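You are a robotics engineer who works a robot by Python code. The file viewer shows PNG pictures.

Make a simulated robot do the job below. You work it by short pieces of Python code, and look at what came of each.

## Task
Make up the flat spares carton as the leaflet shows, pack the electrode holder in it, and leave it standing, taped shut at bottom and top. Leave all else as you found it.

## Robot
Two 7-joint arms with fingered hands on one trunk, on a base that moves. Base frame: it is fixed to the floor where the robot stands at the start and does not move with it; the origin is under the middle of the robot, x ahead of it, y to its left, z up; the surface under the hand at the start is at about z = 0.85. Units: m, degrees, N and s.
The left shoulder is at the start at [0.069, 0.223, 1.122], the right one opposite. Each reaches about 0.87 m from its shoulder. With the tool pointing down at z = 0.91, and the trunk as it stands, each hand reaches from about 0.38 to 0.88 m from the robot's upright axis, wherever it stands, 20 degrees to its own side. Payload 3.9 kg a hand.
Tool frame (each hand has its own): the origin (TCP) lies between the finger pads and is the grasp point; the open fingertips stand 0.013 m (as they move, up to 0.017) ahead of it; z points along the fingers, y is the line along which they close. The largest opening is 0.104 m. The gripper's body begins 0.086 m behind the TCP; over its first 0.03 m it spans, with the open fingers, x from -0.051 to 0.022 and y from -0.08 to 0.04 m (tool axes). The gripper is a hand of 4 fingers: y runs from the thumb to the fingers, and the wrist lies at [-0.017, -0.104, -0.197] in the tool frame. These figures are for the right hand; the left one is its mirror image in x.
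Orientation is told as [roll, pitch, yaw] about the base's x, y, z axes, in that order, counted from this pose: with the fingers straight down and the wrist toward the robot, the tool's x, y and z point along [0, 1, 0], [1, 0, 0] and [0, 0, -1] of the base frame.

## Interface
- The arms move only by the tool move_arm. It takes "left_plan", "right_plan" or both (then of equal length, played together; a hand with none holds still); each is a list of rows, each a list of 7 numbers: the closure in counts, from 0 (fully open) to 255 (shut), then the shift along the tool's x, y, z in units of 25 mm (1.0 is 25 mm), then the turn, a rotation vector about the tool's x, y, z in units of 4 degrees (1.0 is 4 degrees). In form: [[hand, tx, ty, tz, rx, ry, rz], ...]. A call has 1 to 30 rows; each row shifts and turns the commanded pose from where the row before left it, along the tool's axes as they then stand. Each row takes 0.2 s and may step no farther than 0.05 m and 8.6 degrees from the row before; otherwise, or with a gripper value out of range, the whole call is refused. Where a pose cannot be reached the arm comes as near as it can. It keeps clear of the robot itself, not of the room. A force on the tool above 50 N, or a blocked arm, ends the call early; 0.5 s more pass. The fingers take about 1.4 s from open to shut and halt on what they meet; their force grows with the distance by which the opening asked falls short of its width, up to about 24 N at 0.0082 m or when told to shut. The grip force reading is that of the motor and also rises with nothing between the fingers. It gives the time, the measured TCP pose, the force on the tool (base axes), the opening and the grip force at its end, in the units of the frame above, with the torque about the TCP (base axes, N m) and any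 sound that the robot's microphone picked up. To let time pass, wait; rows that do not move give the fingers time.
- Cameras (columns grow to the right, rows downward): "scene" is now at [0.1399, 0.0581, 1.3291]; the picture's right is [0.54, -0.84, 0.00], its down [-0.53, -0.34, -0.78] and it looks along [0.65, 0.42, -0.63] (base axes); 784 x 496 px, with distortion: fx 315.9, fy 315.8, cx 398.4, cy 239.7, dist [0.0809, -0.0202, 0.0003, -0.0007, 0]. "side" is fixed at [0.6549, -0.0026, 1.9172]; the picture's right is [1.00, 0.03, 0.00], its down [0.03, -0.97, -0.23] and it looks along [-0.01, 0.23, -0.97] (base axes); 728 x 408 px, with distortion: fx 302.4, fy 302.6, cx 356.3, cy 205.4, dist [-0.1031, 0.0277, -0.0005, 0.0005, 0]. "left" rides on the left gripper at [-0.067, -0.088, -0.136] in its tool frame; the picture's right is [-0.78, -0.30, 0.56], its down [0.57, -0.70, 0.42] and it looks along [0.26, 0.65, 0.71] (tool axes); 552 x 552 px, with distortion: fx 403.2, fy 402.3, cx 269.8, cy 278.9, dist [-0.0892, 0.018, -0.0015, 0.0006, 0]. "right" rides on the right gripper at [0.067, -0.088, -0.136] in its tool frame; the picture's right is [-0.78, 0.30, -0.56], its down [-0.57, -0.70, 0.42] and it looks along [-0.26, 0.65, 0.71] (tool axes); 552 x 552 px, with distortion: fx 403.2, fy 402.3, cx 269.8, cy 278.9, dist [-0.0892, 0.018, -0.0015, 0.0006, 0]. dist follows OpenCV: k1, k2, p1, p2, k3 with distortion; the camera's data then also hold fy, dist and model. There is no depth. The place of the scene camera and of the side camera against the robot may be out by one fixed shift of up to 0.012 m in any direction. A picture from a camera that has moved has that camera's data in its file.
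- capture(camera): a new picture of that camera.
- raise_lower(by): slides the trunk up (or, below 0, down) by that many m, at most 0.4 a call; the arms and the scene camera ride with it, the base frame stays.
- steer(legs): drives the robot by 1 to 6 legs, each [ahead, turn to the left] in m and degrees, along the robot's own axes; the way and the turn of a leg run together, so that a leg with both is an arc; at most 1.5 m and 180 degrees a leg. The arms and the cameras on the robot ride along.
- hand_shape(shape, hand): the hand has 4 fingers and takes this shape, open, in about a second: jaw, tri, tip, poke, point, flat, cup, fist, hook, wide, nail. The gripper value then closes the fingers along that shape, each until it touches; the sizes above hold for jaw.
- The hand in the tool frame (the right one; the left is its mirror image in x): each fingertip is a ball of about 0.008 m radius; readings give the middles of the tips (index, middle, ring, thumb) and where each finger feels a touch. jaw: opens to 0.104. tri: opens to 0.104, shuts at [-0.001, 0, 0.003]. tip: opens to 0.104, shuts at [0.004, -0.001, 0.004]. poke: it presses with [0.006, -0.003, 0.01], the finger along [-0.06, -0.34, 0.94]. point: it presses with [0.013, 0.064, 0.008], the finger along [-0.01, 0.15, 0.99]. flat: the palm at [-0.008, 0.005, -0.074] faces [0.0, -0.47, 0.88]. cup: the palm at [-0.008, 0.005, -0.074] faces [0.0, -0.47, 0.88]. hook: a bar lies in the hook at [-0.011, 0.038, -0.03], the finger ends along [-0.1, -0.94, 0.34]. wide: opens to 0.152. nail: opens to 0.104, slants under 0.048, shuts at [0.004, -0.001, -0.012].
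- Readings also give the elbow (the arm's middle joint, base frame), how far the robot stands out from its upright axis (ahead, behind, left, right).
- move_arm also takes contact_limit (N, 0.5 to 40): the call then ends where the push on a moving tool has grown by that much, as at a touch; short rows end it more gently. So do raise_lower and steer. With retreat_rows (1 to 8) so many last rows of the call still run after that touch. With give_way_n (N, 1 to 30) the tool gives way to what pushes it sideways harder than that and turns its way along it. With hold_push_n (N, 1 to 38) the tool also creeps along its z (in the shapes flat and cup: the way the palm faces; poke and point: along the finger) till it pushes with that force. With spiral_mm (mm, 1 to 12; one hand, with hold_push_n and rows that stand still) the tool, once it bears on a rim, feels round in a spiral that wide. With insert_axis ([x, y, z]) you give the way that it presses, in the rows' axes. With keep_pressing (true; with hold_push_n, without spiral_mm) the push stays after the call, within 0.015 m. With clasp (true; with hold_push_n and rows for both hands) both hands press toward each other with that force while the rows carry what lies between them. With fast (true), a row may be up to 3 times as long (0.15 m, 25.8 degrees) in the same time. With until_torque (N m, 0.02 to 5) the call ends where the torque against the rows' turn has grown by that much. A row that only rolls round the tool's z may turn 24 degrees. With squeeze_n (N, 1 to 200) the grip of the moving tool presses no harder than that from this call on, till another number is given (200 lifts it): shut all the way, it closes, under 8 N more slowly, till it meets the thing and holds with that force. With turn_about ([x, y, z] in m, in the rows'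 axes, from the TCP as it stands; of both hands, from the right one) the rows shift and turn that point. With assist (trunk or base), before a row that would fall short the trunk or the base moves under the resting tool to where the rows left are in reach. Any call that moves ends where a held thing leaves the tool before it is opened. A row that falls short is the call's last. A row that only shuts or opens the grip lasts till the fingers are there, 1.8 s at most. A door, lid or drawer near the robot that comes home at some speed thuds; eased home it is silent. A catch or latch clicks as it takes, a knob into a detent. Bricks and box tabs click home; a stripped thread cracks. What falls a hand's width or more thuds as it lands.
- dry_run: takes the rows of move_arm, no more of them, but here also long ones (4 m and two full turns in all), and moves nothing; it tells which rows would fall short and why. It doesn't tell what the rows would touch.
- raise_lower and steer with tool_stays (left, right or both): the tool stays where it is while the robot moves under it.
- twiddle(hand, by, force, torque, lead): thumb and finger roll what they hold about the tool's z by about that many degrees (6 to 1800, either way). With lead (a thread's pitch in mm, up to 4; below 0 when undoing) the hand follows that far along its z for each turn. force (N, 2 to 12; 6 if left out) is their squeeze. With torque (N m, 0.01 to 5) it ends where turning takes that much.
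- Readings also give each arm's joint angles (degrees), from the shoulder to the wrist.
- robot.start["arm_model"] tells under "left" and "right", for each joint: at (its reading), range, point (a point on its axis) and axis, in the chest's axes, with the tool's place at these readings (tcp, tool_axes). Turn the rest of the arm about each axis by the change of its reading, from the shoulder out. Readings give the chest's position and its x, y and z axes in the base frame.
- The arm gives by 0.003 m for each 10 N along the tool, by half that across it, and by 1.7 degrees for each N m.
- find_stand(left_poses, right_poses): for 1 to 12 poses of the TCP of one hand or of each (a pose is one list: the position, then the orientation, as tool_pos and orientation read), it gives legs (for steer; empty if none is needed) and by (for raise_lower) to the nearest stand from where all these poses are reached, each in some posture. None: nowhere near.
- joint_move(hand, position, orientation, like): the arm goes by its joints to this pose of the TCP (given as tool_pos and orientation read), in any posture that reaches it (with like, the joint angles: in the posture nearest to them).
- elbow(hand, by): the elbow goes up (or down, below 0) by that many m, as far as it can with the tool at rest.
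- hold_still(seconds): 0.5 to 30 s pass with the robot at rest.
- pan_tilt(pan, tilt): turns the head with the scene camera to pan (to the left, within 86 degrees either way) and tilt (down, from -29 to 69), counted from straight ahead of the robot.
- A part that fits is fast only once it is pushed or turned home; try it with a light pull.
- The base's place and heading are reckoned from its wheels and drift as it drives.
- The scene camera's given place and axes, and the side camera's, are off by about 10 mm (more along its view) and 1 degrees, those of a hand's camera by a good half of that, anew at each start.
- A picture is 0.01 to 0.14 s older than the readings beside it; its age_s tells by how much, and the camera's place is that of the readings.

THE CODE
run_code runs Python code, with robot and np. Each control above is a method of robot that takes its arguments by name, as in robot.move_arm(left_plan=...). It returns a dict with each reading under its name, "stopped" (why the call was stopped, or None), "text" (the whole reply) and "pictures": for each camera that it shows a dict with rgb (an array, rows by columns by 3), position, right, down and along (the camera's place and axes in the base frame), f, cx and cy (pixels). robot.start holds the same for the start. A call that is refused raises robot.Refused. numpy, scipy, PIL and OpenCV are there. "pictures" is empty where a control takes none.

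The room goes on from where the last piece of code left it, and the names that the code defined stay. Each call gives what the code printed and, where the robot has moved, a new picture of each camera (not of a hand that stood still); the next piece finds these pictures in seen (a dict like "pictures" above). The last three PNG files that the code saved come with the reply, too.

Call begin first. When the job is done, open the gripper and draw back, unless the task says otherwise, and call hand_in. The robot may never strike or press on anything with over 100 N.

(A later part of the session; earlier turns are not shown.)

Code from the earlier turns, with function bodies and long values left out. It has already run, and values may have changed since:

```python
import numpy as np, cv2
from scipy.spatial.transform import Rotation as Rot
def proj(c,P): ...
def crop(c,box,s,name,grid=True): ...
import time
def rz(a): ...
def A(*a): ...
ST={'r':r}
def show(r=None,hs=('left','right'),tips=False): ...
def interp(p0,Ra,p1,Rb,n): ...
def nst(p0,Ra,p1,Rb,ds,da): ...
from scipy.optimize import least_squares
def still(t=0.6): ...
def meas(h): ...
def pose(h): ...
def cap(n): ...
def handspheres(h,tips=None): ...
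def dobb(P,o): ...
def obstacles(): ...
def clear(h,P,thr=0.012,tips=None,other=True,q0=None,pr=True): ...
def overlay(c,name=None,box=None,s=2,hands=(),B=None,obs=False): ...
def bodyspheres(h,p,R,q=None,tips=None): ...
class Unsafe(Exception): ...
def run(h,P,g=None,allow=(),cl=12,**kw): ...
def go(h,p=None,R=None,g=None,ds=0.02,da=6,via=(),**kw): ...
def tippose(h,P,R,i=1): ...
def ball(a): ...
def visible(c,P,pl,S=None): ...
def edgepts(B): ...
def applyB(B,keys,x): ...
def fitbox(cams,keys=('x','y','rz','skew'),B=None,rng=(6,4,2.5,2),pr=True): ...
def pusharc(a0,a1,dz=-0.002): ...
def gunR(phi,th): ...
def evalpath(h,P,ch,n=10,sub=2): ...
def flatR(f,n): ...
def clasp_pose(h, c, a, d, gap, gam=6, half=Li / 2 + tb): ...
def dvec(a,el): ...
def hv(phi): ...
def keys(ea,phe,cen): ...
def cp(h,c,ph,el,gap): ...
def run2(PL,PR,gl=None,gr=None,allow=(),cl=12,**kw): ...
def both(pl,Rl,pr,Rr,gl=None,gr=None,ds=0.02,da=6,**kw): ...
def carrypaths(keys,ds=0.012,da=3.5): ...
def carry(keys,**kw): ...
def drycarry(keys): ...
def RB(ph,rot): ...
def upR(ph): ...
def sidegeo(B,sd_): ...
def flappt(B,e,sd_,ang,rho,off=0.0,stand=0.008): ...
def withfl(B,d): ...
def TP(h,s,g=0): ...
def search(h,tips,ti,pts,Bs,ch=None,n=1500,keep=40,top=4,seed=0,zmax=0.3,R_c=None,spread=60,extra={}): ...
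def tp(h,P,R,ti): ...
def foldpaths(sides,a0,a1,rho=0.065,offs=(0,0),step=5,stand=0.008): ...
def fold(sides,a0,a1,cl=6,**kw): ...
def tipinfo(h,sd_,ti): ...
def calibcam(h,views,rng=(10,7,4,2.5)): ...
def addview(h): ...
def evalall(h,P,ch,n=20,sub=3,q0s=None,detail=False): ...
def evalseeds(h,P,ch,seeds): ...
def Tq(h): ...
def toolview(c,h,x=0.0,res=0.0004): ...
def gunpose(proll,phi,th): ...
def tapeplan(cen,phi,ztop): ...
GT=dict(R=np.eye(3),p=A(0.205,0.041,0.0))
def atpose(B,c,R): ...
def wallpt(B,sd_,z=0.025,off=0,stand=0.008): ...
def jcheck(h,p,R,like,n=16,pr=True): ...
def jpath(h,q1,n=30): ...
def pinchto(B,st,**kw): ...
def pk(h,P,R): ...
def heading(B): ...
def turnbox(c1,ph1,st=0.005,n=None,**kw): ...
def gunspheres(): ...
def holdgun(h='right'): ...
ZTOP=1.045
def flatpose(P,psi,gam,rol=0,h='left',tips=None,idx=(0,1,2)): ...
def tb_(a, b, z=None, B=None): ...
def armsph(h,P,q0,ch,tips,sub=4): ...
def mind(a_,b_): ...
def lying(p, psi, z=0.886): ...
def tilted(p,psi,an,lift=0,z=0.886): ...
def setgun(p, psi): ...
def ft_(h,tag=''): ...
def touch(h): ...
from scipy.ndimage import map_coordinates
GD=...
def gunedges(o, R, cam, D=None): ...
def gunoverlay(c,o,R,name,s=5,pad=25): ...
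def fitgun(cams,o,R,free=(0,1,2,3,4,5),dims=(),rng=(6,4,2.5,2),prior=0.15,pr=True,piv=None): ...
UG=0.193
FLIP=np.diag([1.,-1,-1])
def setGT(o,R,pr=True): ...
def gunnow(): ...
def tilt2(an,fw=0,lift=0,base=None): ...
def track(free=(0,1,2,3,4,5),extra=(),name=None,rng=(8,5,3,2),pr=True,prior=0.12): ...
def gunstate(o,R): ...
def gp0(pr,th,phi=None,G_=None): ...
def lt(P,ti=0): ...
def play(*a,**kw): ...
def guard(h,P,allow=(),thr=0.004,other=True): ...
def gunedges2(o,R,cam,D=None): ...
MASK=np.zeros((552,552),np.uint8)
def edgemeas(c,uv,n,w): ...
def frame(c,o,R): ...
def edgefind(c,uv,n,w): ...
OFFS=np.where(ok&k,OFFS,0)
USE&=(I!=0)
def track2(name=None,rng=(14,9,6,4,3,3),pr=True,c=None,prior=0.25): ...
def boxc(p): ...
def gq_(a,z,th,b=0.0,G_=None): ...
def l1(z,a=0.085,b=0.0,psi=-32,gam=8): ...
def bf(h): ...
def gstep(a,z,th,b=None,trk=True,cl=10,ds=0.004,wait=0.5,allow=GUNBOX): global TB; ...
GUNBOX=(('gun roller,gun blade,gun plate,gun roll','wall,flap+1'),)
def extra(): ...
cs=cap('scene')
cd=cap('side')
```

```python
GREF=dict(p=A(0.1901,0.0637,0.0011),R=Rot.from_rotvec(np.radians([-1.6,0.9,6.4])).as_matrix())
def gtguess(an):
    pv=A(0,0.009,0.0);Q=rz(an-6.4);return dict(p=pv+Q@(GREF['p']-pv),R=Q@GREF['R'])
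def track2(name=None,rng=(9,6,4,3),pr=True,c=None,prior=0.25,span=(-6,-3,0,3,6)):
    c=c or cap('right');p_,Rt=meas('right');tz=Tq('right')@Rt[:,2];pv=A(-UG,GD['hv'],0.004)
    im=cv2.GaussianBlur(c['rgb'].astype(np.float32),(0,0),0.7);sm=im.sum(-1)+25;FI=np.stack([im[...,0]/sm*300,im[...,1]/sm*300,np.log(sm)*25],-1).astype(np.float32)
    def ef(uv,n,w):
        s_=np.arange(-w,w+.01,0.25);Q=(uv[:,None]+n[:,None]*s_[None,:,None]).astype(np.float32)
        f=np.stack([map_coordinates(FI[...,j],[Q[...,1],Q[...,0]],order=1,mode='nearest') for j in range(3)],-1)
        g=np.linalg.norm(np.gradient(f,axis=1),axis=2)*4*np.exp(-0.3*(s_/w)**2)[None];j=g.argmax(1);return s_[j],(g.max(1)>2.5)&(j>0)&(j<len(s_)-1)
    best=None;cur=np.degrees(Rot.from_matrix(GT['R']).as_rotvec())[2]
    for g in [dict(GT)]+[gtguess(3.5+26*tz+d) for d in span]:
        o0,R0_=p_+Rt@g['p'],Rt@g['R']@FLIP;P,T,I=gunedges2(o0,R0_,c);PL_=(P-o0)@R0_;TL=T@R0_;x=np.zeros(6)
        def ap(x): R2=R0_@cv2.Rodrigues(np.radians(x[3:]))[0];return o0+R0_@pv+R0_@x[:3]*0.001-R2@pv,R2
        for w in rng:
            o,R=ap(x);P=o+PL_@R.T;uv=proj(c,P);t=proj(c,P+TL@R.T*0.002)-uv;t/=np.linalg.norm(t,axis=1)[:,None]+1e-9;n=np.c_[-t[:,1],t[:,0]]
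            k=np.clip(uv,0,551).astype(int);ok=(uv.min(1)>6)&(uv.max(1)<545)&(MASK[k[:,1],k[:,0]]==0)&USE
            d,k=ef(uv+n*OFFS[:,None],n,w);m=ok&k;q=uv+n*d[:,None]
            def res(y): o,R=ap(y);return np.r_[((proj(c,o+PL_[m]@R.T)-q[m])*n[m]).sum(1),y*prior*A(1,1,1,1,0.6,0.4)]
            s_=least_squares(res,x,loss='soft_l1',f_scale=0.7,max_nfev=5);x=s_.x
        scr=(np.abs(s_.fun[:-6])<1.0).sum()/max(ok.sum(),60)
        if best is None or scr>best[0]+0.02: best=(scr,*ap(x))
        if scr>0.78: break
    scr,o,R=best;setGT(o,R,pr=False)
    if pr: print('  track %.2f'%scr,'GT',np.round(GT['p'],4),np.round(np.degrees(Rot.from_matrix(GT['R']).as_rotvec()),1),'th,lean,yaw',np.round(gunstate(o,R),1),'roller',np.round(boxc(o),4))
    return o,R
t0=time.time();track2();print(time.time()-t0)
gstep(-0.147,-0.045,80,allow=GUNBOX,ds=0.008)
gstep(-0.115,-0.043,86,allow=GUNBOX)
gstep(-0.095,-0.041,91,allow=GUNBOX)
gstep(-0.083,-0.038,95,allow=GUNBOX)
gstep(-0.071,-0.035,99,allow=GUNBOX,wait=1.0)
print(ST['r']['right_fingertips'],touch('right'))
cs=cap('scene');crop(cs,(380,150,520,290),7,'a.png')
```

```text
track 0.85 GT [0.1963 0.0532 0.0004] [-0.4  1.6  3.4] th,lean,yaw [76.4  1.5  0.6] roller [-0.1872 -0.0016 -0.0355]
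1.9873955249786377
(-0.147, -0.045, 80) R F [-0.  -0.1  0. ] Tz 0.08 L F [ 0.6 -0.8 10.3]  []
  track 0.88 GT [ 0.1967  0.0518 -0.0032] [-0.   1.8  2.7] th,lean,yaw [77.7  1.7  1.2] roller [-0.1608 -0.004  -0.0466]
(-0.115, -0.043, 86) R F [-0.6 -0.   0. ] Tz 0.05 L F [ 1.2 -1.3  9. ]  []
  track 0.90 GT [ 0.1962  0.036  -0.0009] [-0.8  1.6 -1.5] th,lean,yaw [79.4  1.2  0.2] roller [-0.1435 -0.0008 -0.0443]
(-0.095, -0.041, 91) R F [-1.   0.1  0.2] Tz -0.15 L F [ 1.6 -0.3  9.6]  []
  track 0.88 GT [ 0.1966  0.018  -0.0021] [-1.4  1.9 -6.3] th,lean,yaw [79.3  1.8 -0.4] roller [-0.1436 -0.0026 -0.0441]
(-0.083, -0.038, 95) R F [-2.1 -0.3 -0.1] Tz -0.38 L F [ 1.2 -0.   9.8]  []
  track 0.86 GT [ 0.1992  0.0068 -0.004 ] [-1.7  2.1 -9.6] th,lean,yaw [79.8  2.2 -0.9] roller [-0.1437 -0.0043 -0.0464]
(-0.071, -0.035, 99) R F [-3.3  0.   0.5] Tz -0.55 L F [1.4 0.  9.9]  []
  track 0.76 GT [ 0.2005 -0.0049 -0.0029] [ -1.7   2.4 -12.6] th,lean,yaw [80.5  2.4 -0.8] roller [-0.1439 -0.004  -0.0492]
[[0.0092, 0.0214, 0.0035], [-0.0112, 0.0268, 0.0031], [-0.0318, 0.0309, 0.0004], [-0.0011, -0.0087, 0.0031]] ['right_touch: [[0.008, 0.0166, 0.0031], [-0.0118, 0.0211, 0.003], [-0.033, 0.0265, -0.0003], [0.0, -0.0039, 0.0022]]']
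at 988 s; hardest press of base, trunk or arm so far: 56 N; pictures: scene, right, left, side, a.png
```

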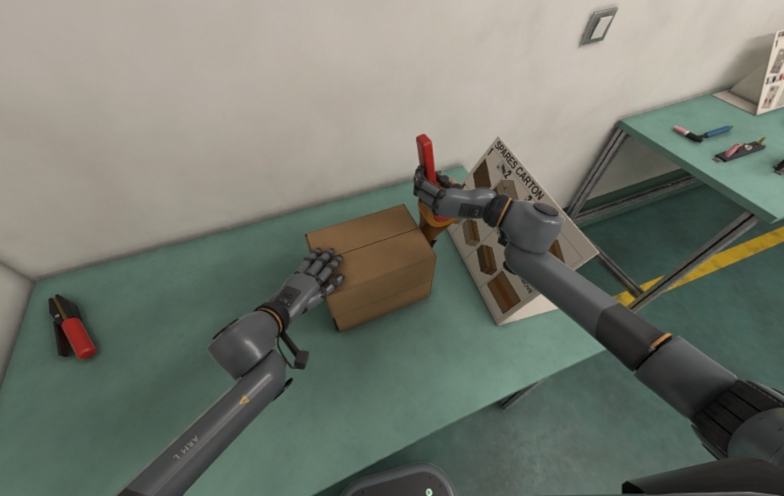

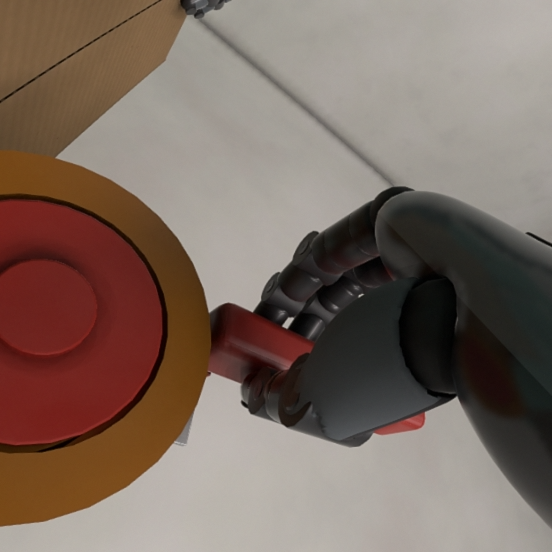

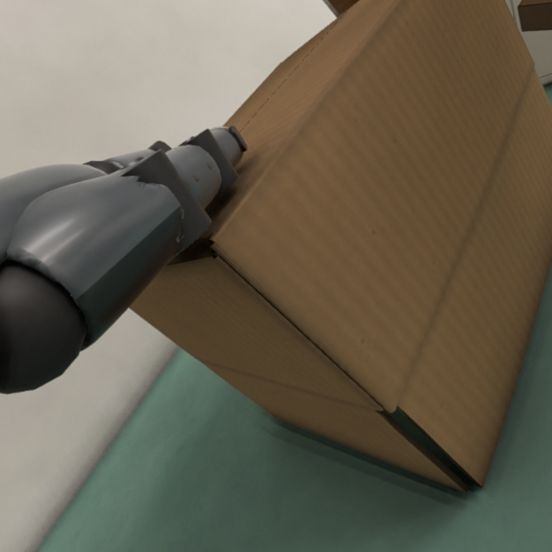

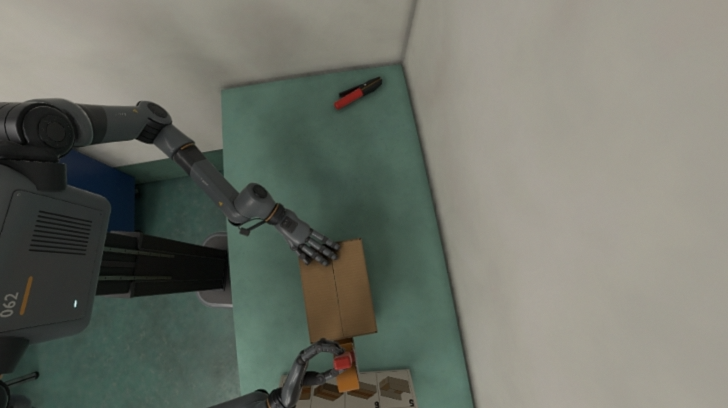

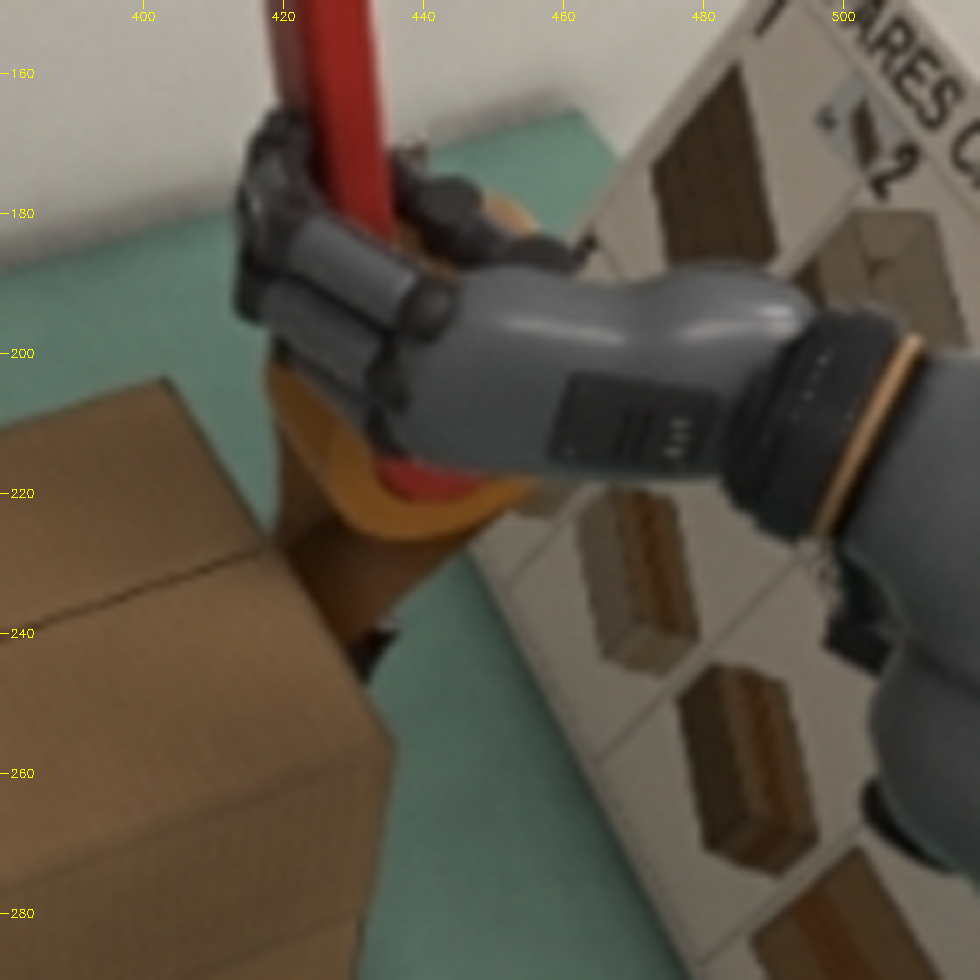

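```python
gstep(-0.060,-0.031,103,b=0.003,allow=GUNBOX,wait=0.5)
gstep(-0.050,-0.027,107,allow=GUNBOX,wait=1.0)
print(ST['r']['right_fingertips'],touch('right'))
gstep(-0.050,-0.015,107,allow=GUNBOX,wait=1.0)
cs=cap('scene');crop(cs,(380,150,520,290),7,'a.png')
```

```text
(-0.06, -0.031, 103) R F [-3.7  0.   0.1] Tz -0.61 L F [ 1.4 -0.5  9.6]  ['heard: rip']
  track 0.71 GT [ 0.1993 -0.017  -0.0057] [ -3.    3.  -15.7] th,lean,yaw [80.9  2.9 -1.9] roller [-0.145  -0.0034 -0.0501]
(-0.05, -0.027, 107) R F [-4.7 -0.1  0.4] Tz -0.77 L F [1.1 0.1 9.9]  []
  track 0.65 GT [ 0.1983 -0.0262 -0.0011] [ -6.2   0.2 -17.4] th,lean,yaw [83.1  0.2 -5.1] roller [-0.1434  0.0004 -0.0531]
[[0.0083, 0.0219, 0.003], [-0.0112, 0.0268, 0.0031], [-0.032, 0.0336, 0.0], [-0.0013, -0.0109, 0.0032]] ['right_touch: [[0.0078, 0.0163, 0.0035], [-0.0131, 0.0214, 0.0027], [-0.0339, 0.0296, 0.0001], [0.0015, -0.0063, 0.0033]]']
(-0.05, -0.015, 107) R F [-4.6  0.  -0.1] Tz -0.82 L F [ 1.4 -0.7 10.5]  []
  track 0.69 GT [ 0.1992 -0.0248 -0.0015] [ -6.2   0.5 -17.4] th,lean,yaw [83.   0.4 -5.1] roller [-0.1431 -0.0004 -0.0427]
at 993 s; hardest press of base, trunk or arm so far: 56 N; pictures: scene, right, side, a.png
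```

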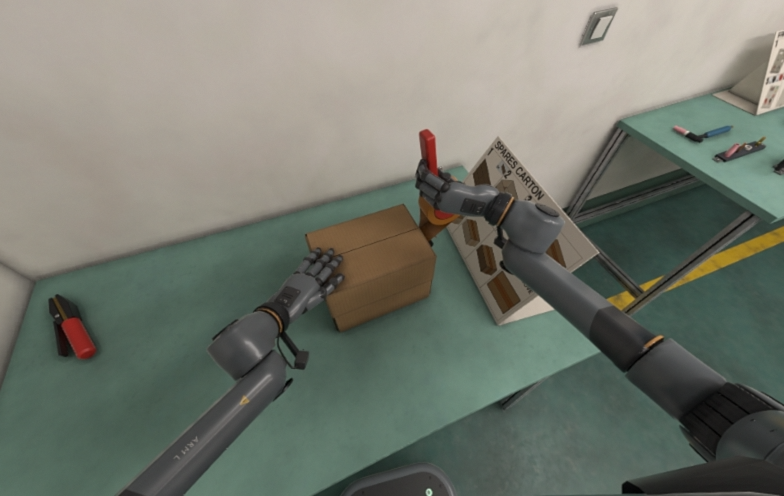

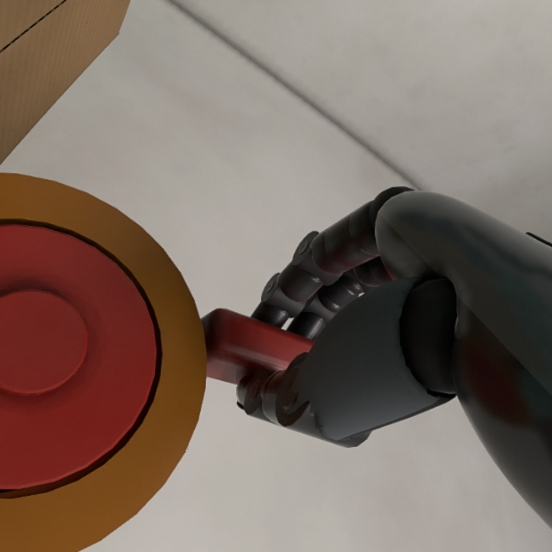

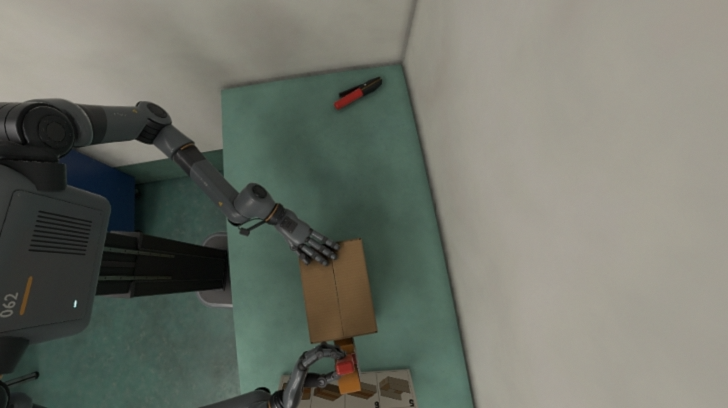

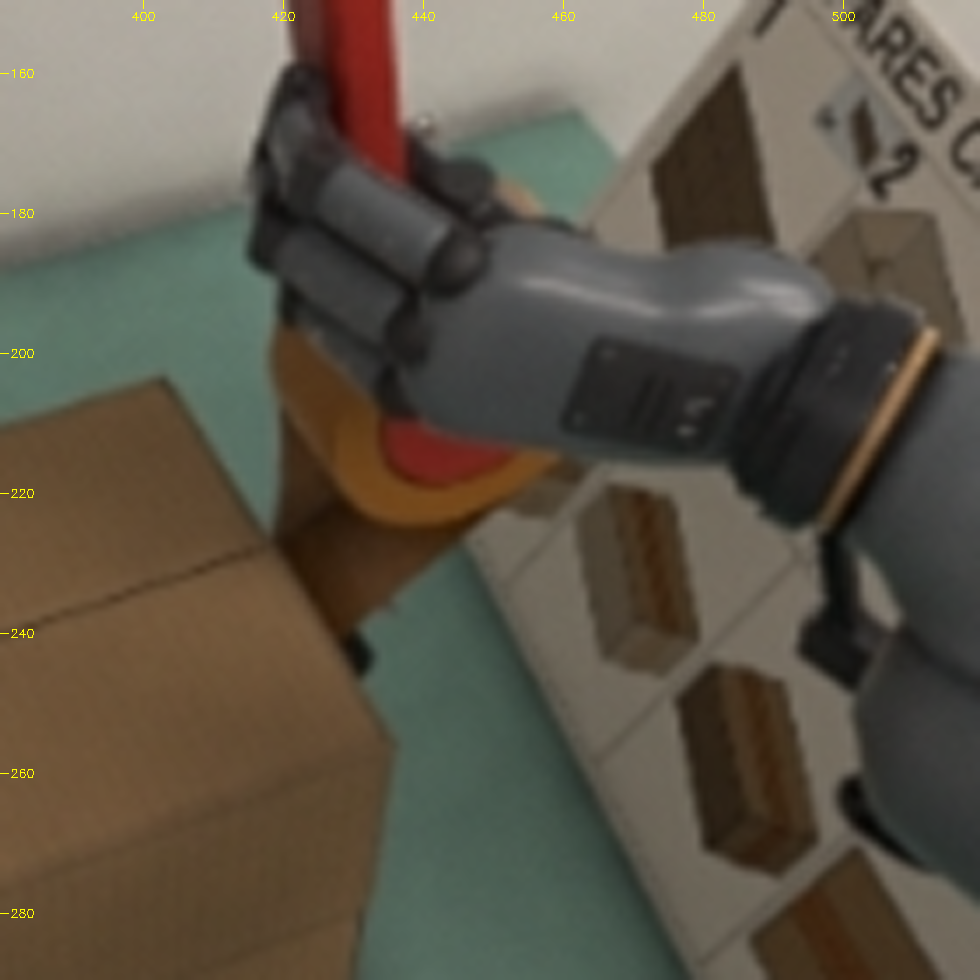

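```python
def gtd(d): return dict(p=A(0.1995-0.00002*(d+12)**2,0.0405+0.00355*d,-0.002),R=Rot.from_rotvec(np.radians([-1.5,1.8,0])).as_matrix()@rz(d))
def hp(s_): a,z,th,d,b=s_;return gp0(tb_(a,b,ZTOP+z),th,G_=gtd(d))
GS_=[A(-0.1437,-0.043,83,-17.4,0.0)];LOG=[]
GUNANY=(('gun roller,gun blade,gun plate,gun roll','wall,flap+1'),)
def gmove(*pts,cl=10,trk=True,wait=0.6,ds=0.004,da=2,allow=GUNANY):
    P=[];s0=GS_[0]
    for s1 in pts:
        s1=np.r_[s1,s0[len(s1):]];n=max(nst(*hp(s0),*hp(s1),ds,da),int(np.ceil(np.linalg.norm((s1-s0)[:2])/ds)))
        P+=[hp(s0+(s1-s0)*u) for u in np.linspace(0,1,n+1)[1:]];s0=s1
    P=interp(*pose('right'),*P[0],nst(*pose('right'),*P[0],ds,da))+P[1:]
    r=run('right',P,allow=allow,cl=cl);ex=extra();still(wait);GS_[0]=s0
    f=bf('right')+A(0,0,4.2);print(np.round(s0,4).tolist(),'R F',np.round(f,1),'Tz %.2f'%(Tq('right')@meas('right')[1][:,2]),'L F',np.round(bf('left'),1),r['stopped'] or '',ex+extra())
    if trk: track2()
    if r['stopped']: raise Unsafe('stop')
    return f
print(np.round(hp(GS_[0])[0]-pose('right')[0],4),np.degrees(Rot.from_matrix(hp(GS_[0])[1].T@pose('right')[1]).as_rotvec()))
gmove((-0.1437,-0.031,75,-17.3))
gmove((-0.1437,-0.019,66,-16.5))
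cs=cap('scene');crop(cs,(370,150,510,290),7,'a.png')
```

```text
[-0.0032 -0.0073 -0.0011] [-0.4752  1.8795  1.6831]
[-0.1437, -0.031, 75.0, -17.3, 0.0] R F [-3.  -0.2  0.5] Tz -0.52 L F [ 1.3 -0.7  9.7]  []
  track 0.71 GT [ 0.2003 -0.018  -0.005 ] [ -3.5   2.2 -15.7] th,lean,yaw [75.6  0.9 -2.1] roller [-0.145  -0.002  -0.0316]
[-0.1437, -0.019, 66.0, -16.5, 0.0] R F [-3.2 -0.2  0.6] Tz -0.42 L F [ 0.8 -0.6 10.2]  []
  track 0.71 GT [ 0.2011 -0.0154 -0.0037] [ -3.3   2.5 -15.2] th,lean,yaw [66.8  1.  -1.3] roller [-0.1457 -0.0002 -0.0212]
at 999 s; hardest press of base, trunk or arm so far: 56 N; pictures: scene, right, left, side, a.png
```

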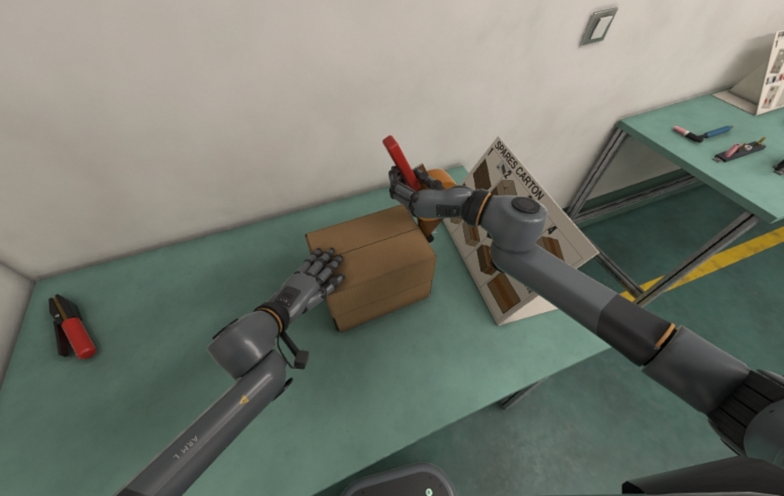

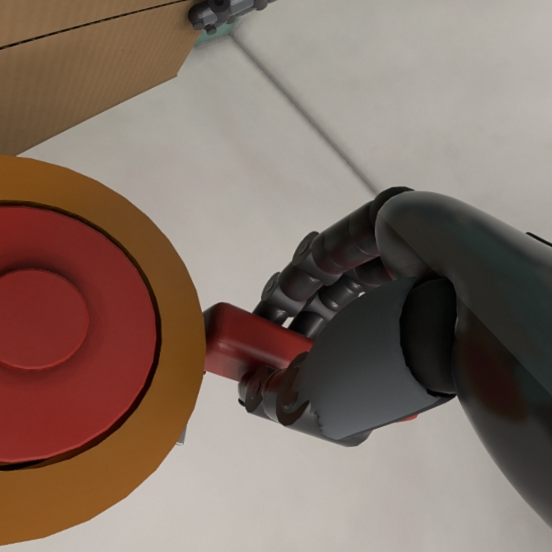

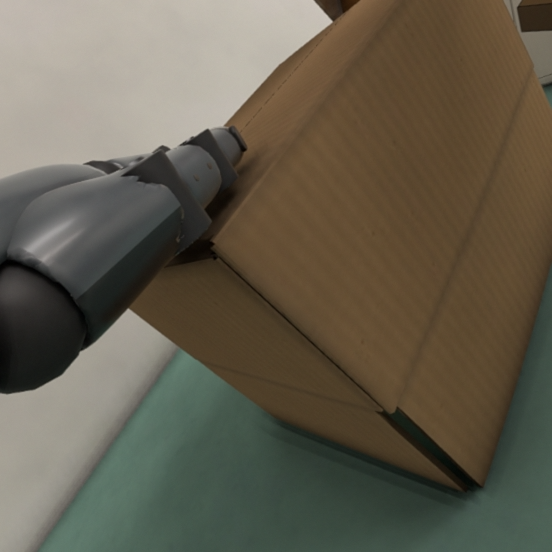

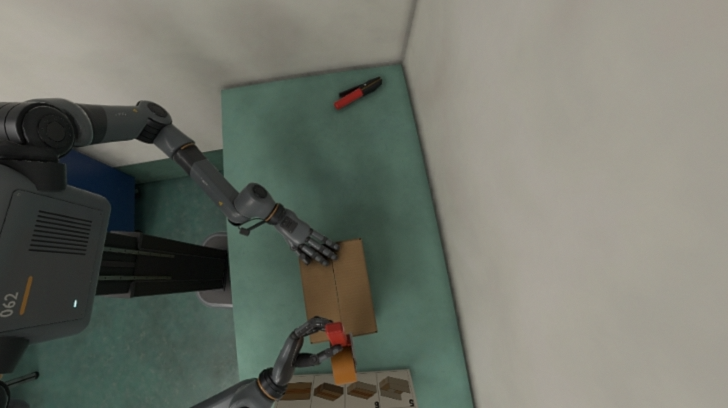

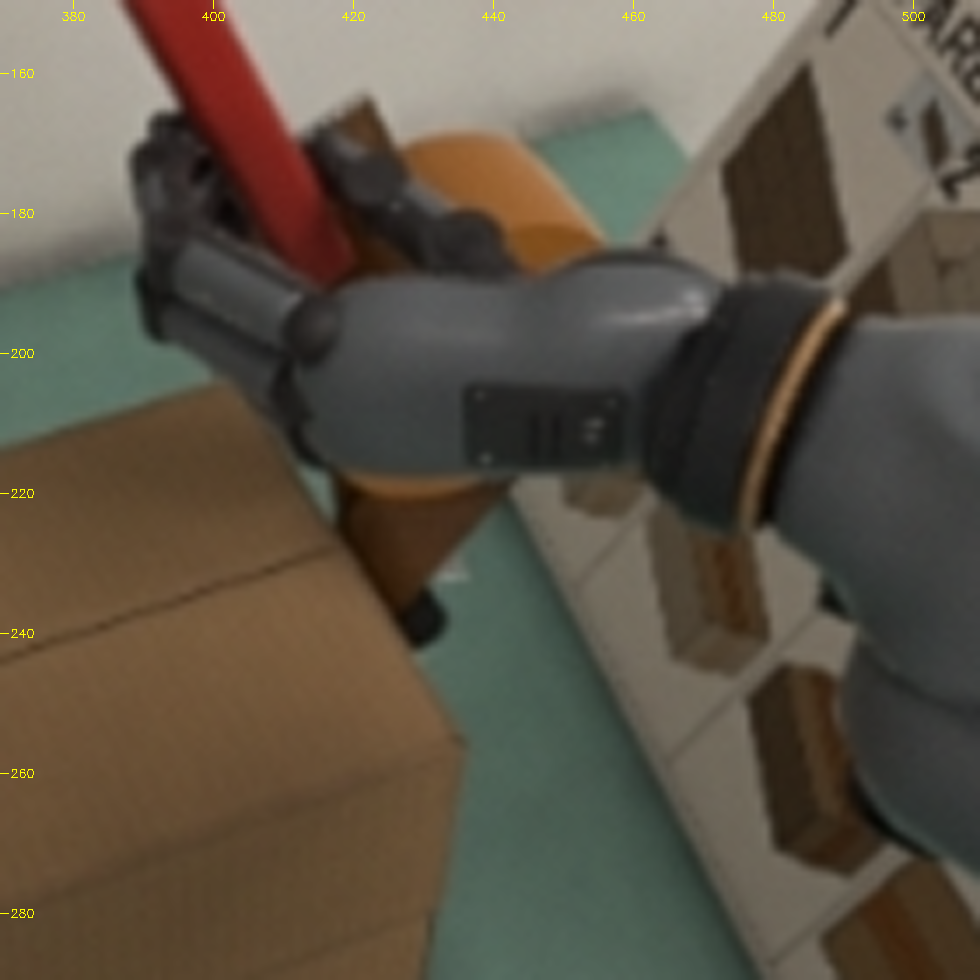

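```python
gmove((-0.1437,-0.018,66,-19.5),trk=False)
gmove((-0.1437,-0.008,56,-19.0))
gmove((-0.1437,0.000,48,-18.0))
cs=cap('scene');crop(cs,(370,150,510,290),7,'a.png')
```

```text
[-0.1437, -0.018, 66.0, -19.5, 0.0] R F [-3.7  0.  -0.2] Tz -0.53 L F [0.7 0.5 9.7]  []
[-0.1437, -0.008, 56.0, -19.0, 0.0] R F [-4.1  0.5 -0. ] Tz -0.47 L F [1.6 0.1 9.6]  ['heard: rip']
  track 0.66 GT [ 0.2002 -0.0197 -0.0034] [ -5.8   1.3 -16.1] th,lean,yaw [57.9  1.4 -3.9] roller [-0.1434 -0.001  -0.0103]
[-0.1437, 0.0, 48.0, -18.0, 0.0] R F [-3.6  0.1  1.1] Tz -0.47 L F [0.2 0.1 9.9]  []
  track 0.67 GT [ 0.1995 -0.0184 -0.0051] [ -4.9   2.1 -15.6] th,lean,yaw [49.7  1.9 -2.7] roller [-0.1439 -0.0025 -0.0017]
at 1006 s; hardest press of base, trunk or arm so far: 56 N; pictures: scene, right, left, side, a.png
```

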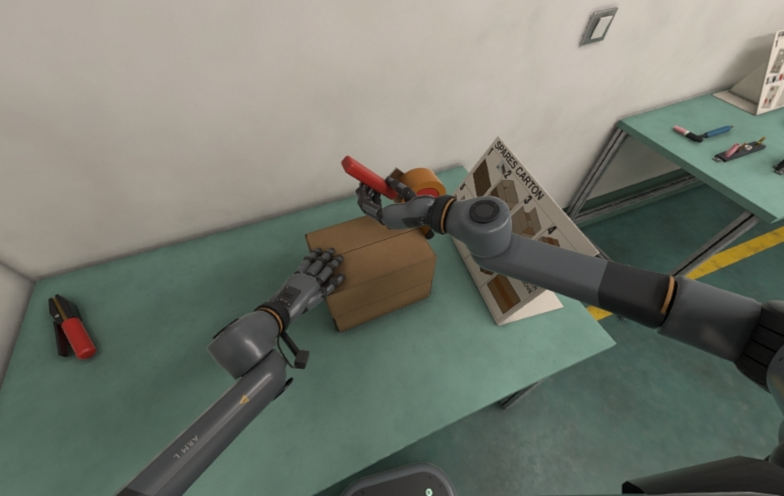

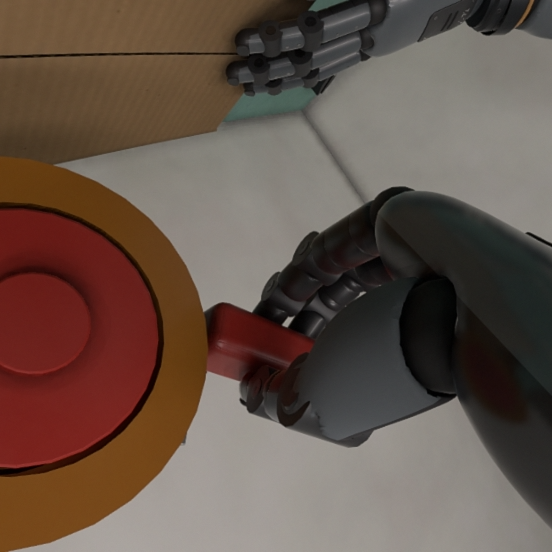

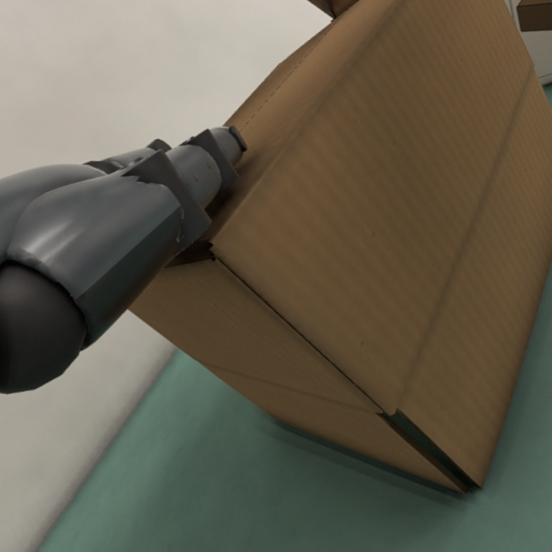

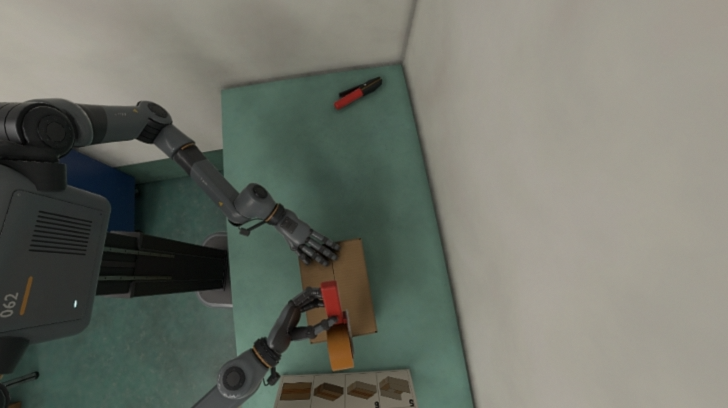

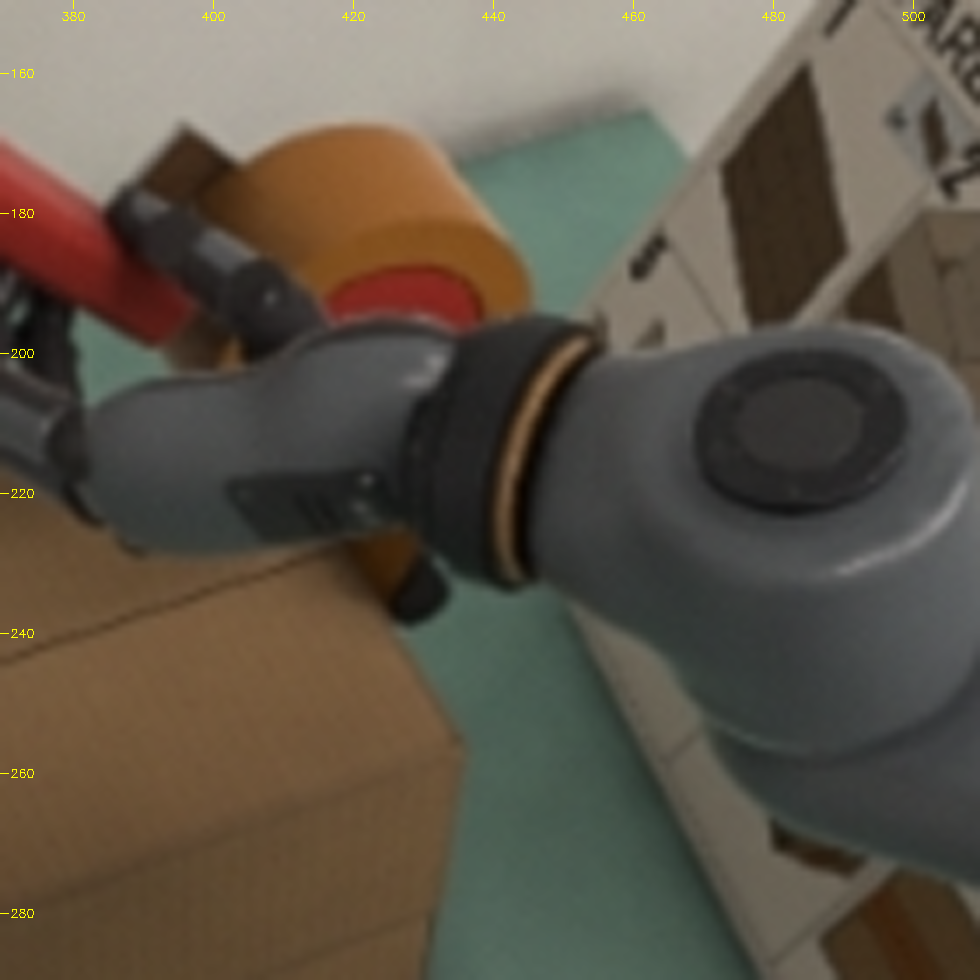

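```python
gmove((-0.1420,0.005,46,-19),ds=0.003,trk=False)
gmove((-0.138,0.009,45,-18),ds=0.003,trk=False)
gmove((-0.132,0.011,45,-15),ds=0.003)
gmove((-0.122,0.011,45,-12),ds=0.003)
gmove((-0.100,0.011,45,-11),ds=0.003)
cd=cap('side');crop(cd,(290,260,400,390),7,'b.png')
```

```text
[-0.142, 0.005, 46.0, -19.0, 0.0] R F [-2.5  0.   2.8] Tz -0.46 L F [-0.3  0.5  9.9]  []
[-0.138, 0.009, 45.0, -18.0, 0.0] R F [-2.3  0.1  3.2] Tz -0.46 L F [ 0.4 -0.1  9.9]  []
[-0.132, 0.011, 45.0, -15.0, 0.0] R F [-1.8  0.4  2. ] Tz -0.30 L F [ 0.3 -0.2  9.6]  []
  track 0.74 GT [ 0.2015 -0.0096 -0.0066] [ -2.5   3.1 -14. ] th,lean,yaw [45.4  1.5  0.1] roller [-0.1339 -0.0039  0.0079]
[-0.122, 0.011, 45.0, -12.0, 0.0] R F [-0.5 -0.   3.5] Tz -0.16 L F [ 0.2 -0.4  9.5]  []
  track 0.76 GT [ 0.2026 -0.0037 -0.0067] [ -1.6   3.3 -12.5] th,lean,yaw [44.1  0.9  0.8] roller [-0.1273 -0.0027  0.0109]
[-0.1, 0.011, 45.0, -11.0, 0.0] R F [ 0.1 -0.1  4. ] Tz -0.15 L F [-0.4 -0.2  8.4]  ['heard: rip']
  track 0.73 GT [ 0.2021 -0.0038 -0.0055] [ -1.3   3.3 -12.6] th,lean,yaw [43.4  0.8  1.2] roller [-0.1061 -0.003   0.0112]
at 1016 s; hardest press of base, trunk or arm so far: 56 N; pictures: scene, right, left, side, b.png
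```

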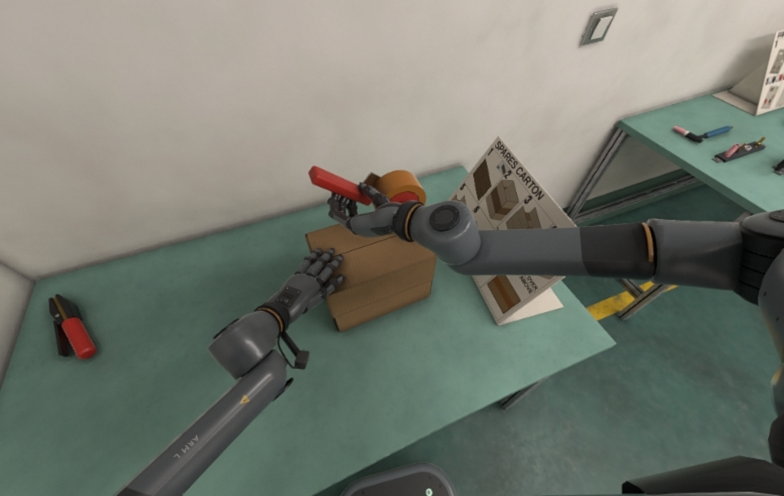

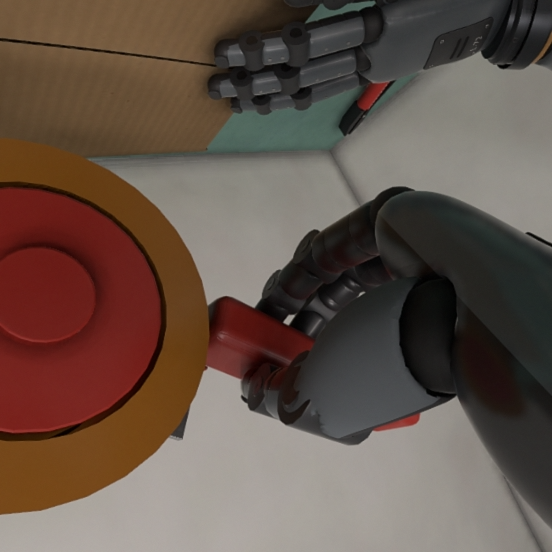

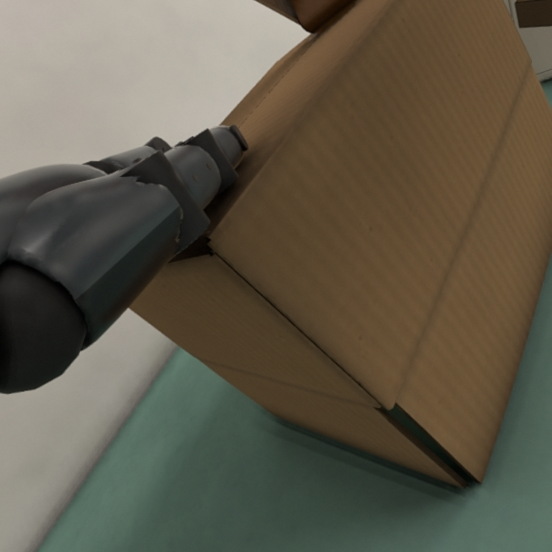

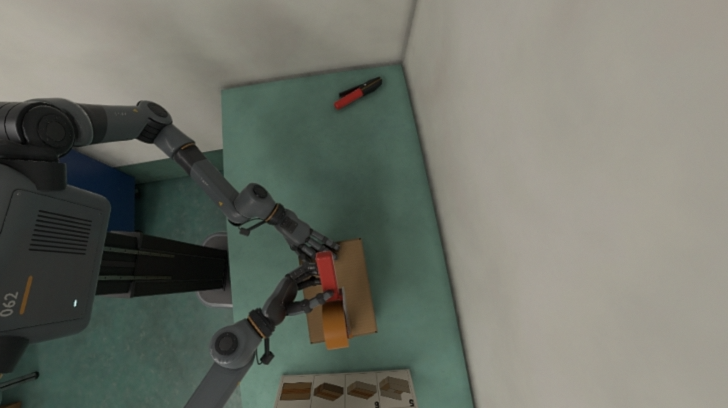

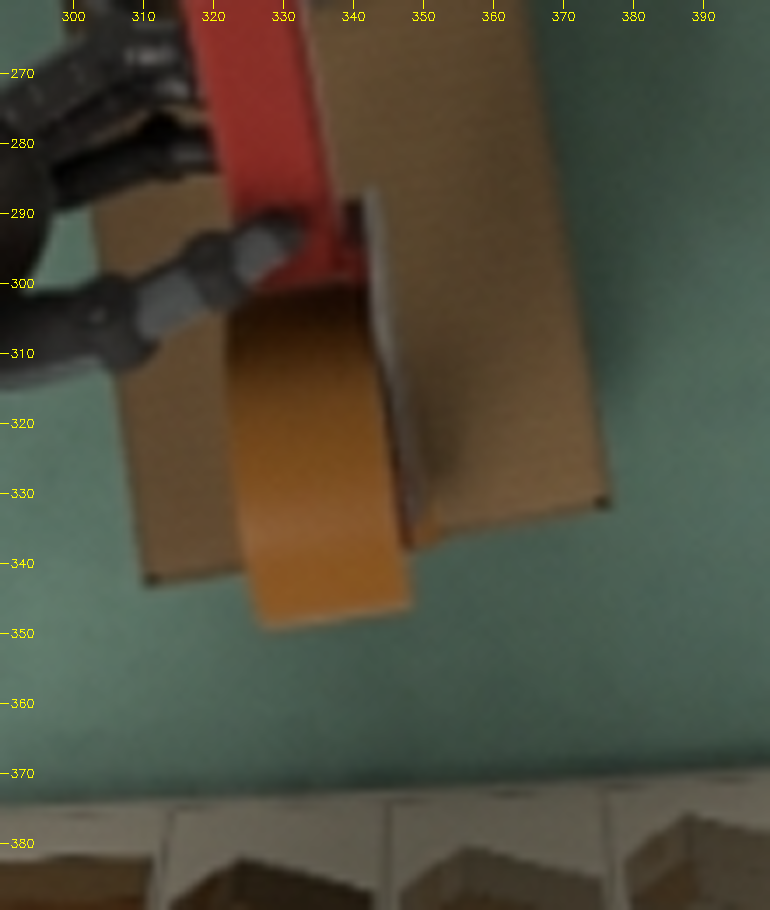

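```python
gmove((-0.095,0.011,46,-15,0.003),trk=False)
gmove((-0.04,0.011,47,-15),ds=0.005)
gmove((0.015,0.011,48,-15),ds=0.005)
cd=cap('side');crop(cd,(290,240,400,370),7,'b.png');cs=cap('scene');crop(cs,(280,150,460,330),5,'a.png');show()
```

```text
[-0.095, 0.011, 46.0, -15.0, 0.003] R F [-0.3 -0.4  5.1] Tz -0.34 L F [ 0.1 -0.3  9.8]  []
[-0.04, 0.011, 47.0, -15.0, 0.003] R F [-0.3 -0.1  4.6] Tz -0.39 L F [-0.4  0.4  9.5]  ['heard: rip']
  track 0.69 GT [ 0.1989 -0.0132 -0.0033] [ -1.9   2.7 -15. ] th,lean,yaw [46.4  0.7  0.5] roller [-0.0432  0.0013  0.0119]
[0.015, 0.011, 48.0, -15.0, 0.003] R F [-0.2 -0.1  5.7] Tz -0.34 L F [-0.2  0.6  9.9]  ['heard: rip, rip']
  track 0.70 GT [ 0.2007 -0.0119 -0.0037] [ -1.9   2.6 -14.8] th,lean,yaw [47.4  0.7  0.5] roller [0.0122 0.0011 0.0116]
t 1024.4 stopped: None
  left [0.5176, 0.0857, 0.9914] [2.3, -21.7, -33.3] F [0.5, -0.1, 9.3] T [-0.44, -0.69, 0.01] gap 0.096 gf 0.1 flat q [1.3, 35.2, -45.1, 100.2, -6.9, -21.0, 35.4]
  right [0.58, 0.068, 1.2287] [-92.9, 27.7, 99.4] F [0.8, -0.8, 1.4] T [-0.33, -0.1, -0.03] gap 0.0204 gf 24.3 jaw q [49.3, 44.9, -80.4, 107.1, -32.7, -30.3, -15.8]
   > left_mean force: [0.61, -0.07, 9.94]
   > left_touch: [[-0.0177, 0.0933, -0.0186], [0.0115, 0.1037, -0.014], -, -]
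   > right_mean force: [-0.07, -0.26, 1.47]
   > right_touch: [[0.0061, 0.0178, 0.0043], [-0.0128, 0.0228, 0.0029], [-0.034, 0.0289, 0.0001], [0.0014, -0.0026, 0.0035]]
   > hardest press of base, trunk or arm so far: 56 N
   > stops so far: 4, the hardest at 53 N
at 1024 s; hardest press of base, trunk or arm so far: 56 N; pictures: scene, right, left, side, b.png, a.png
```

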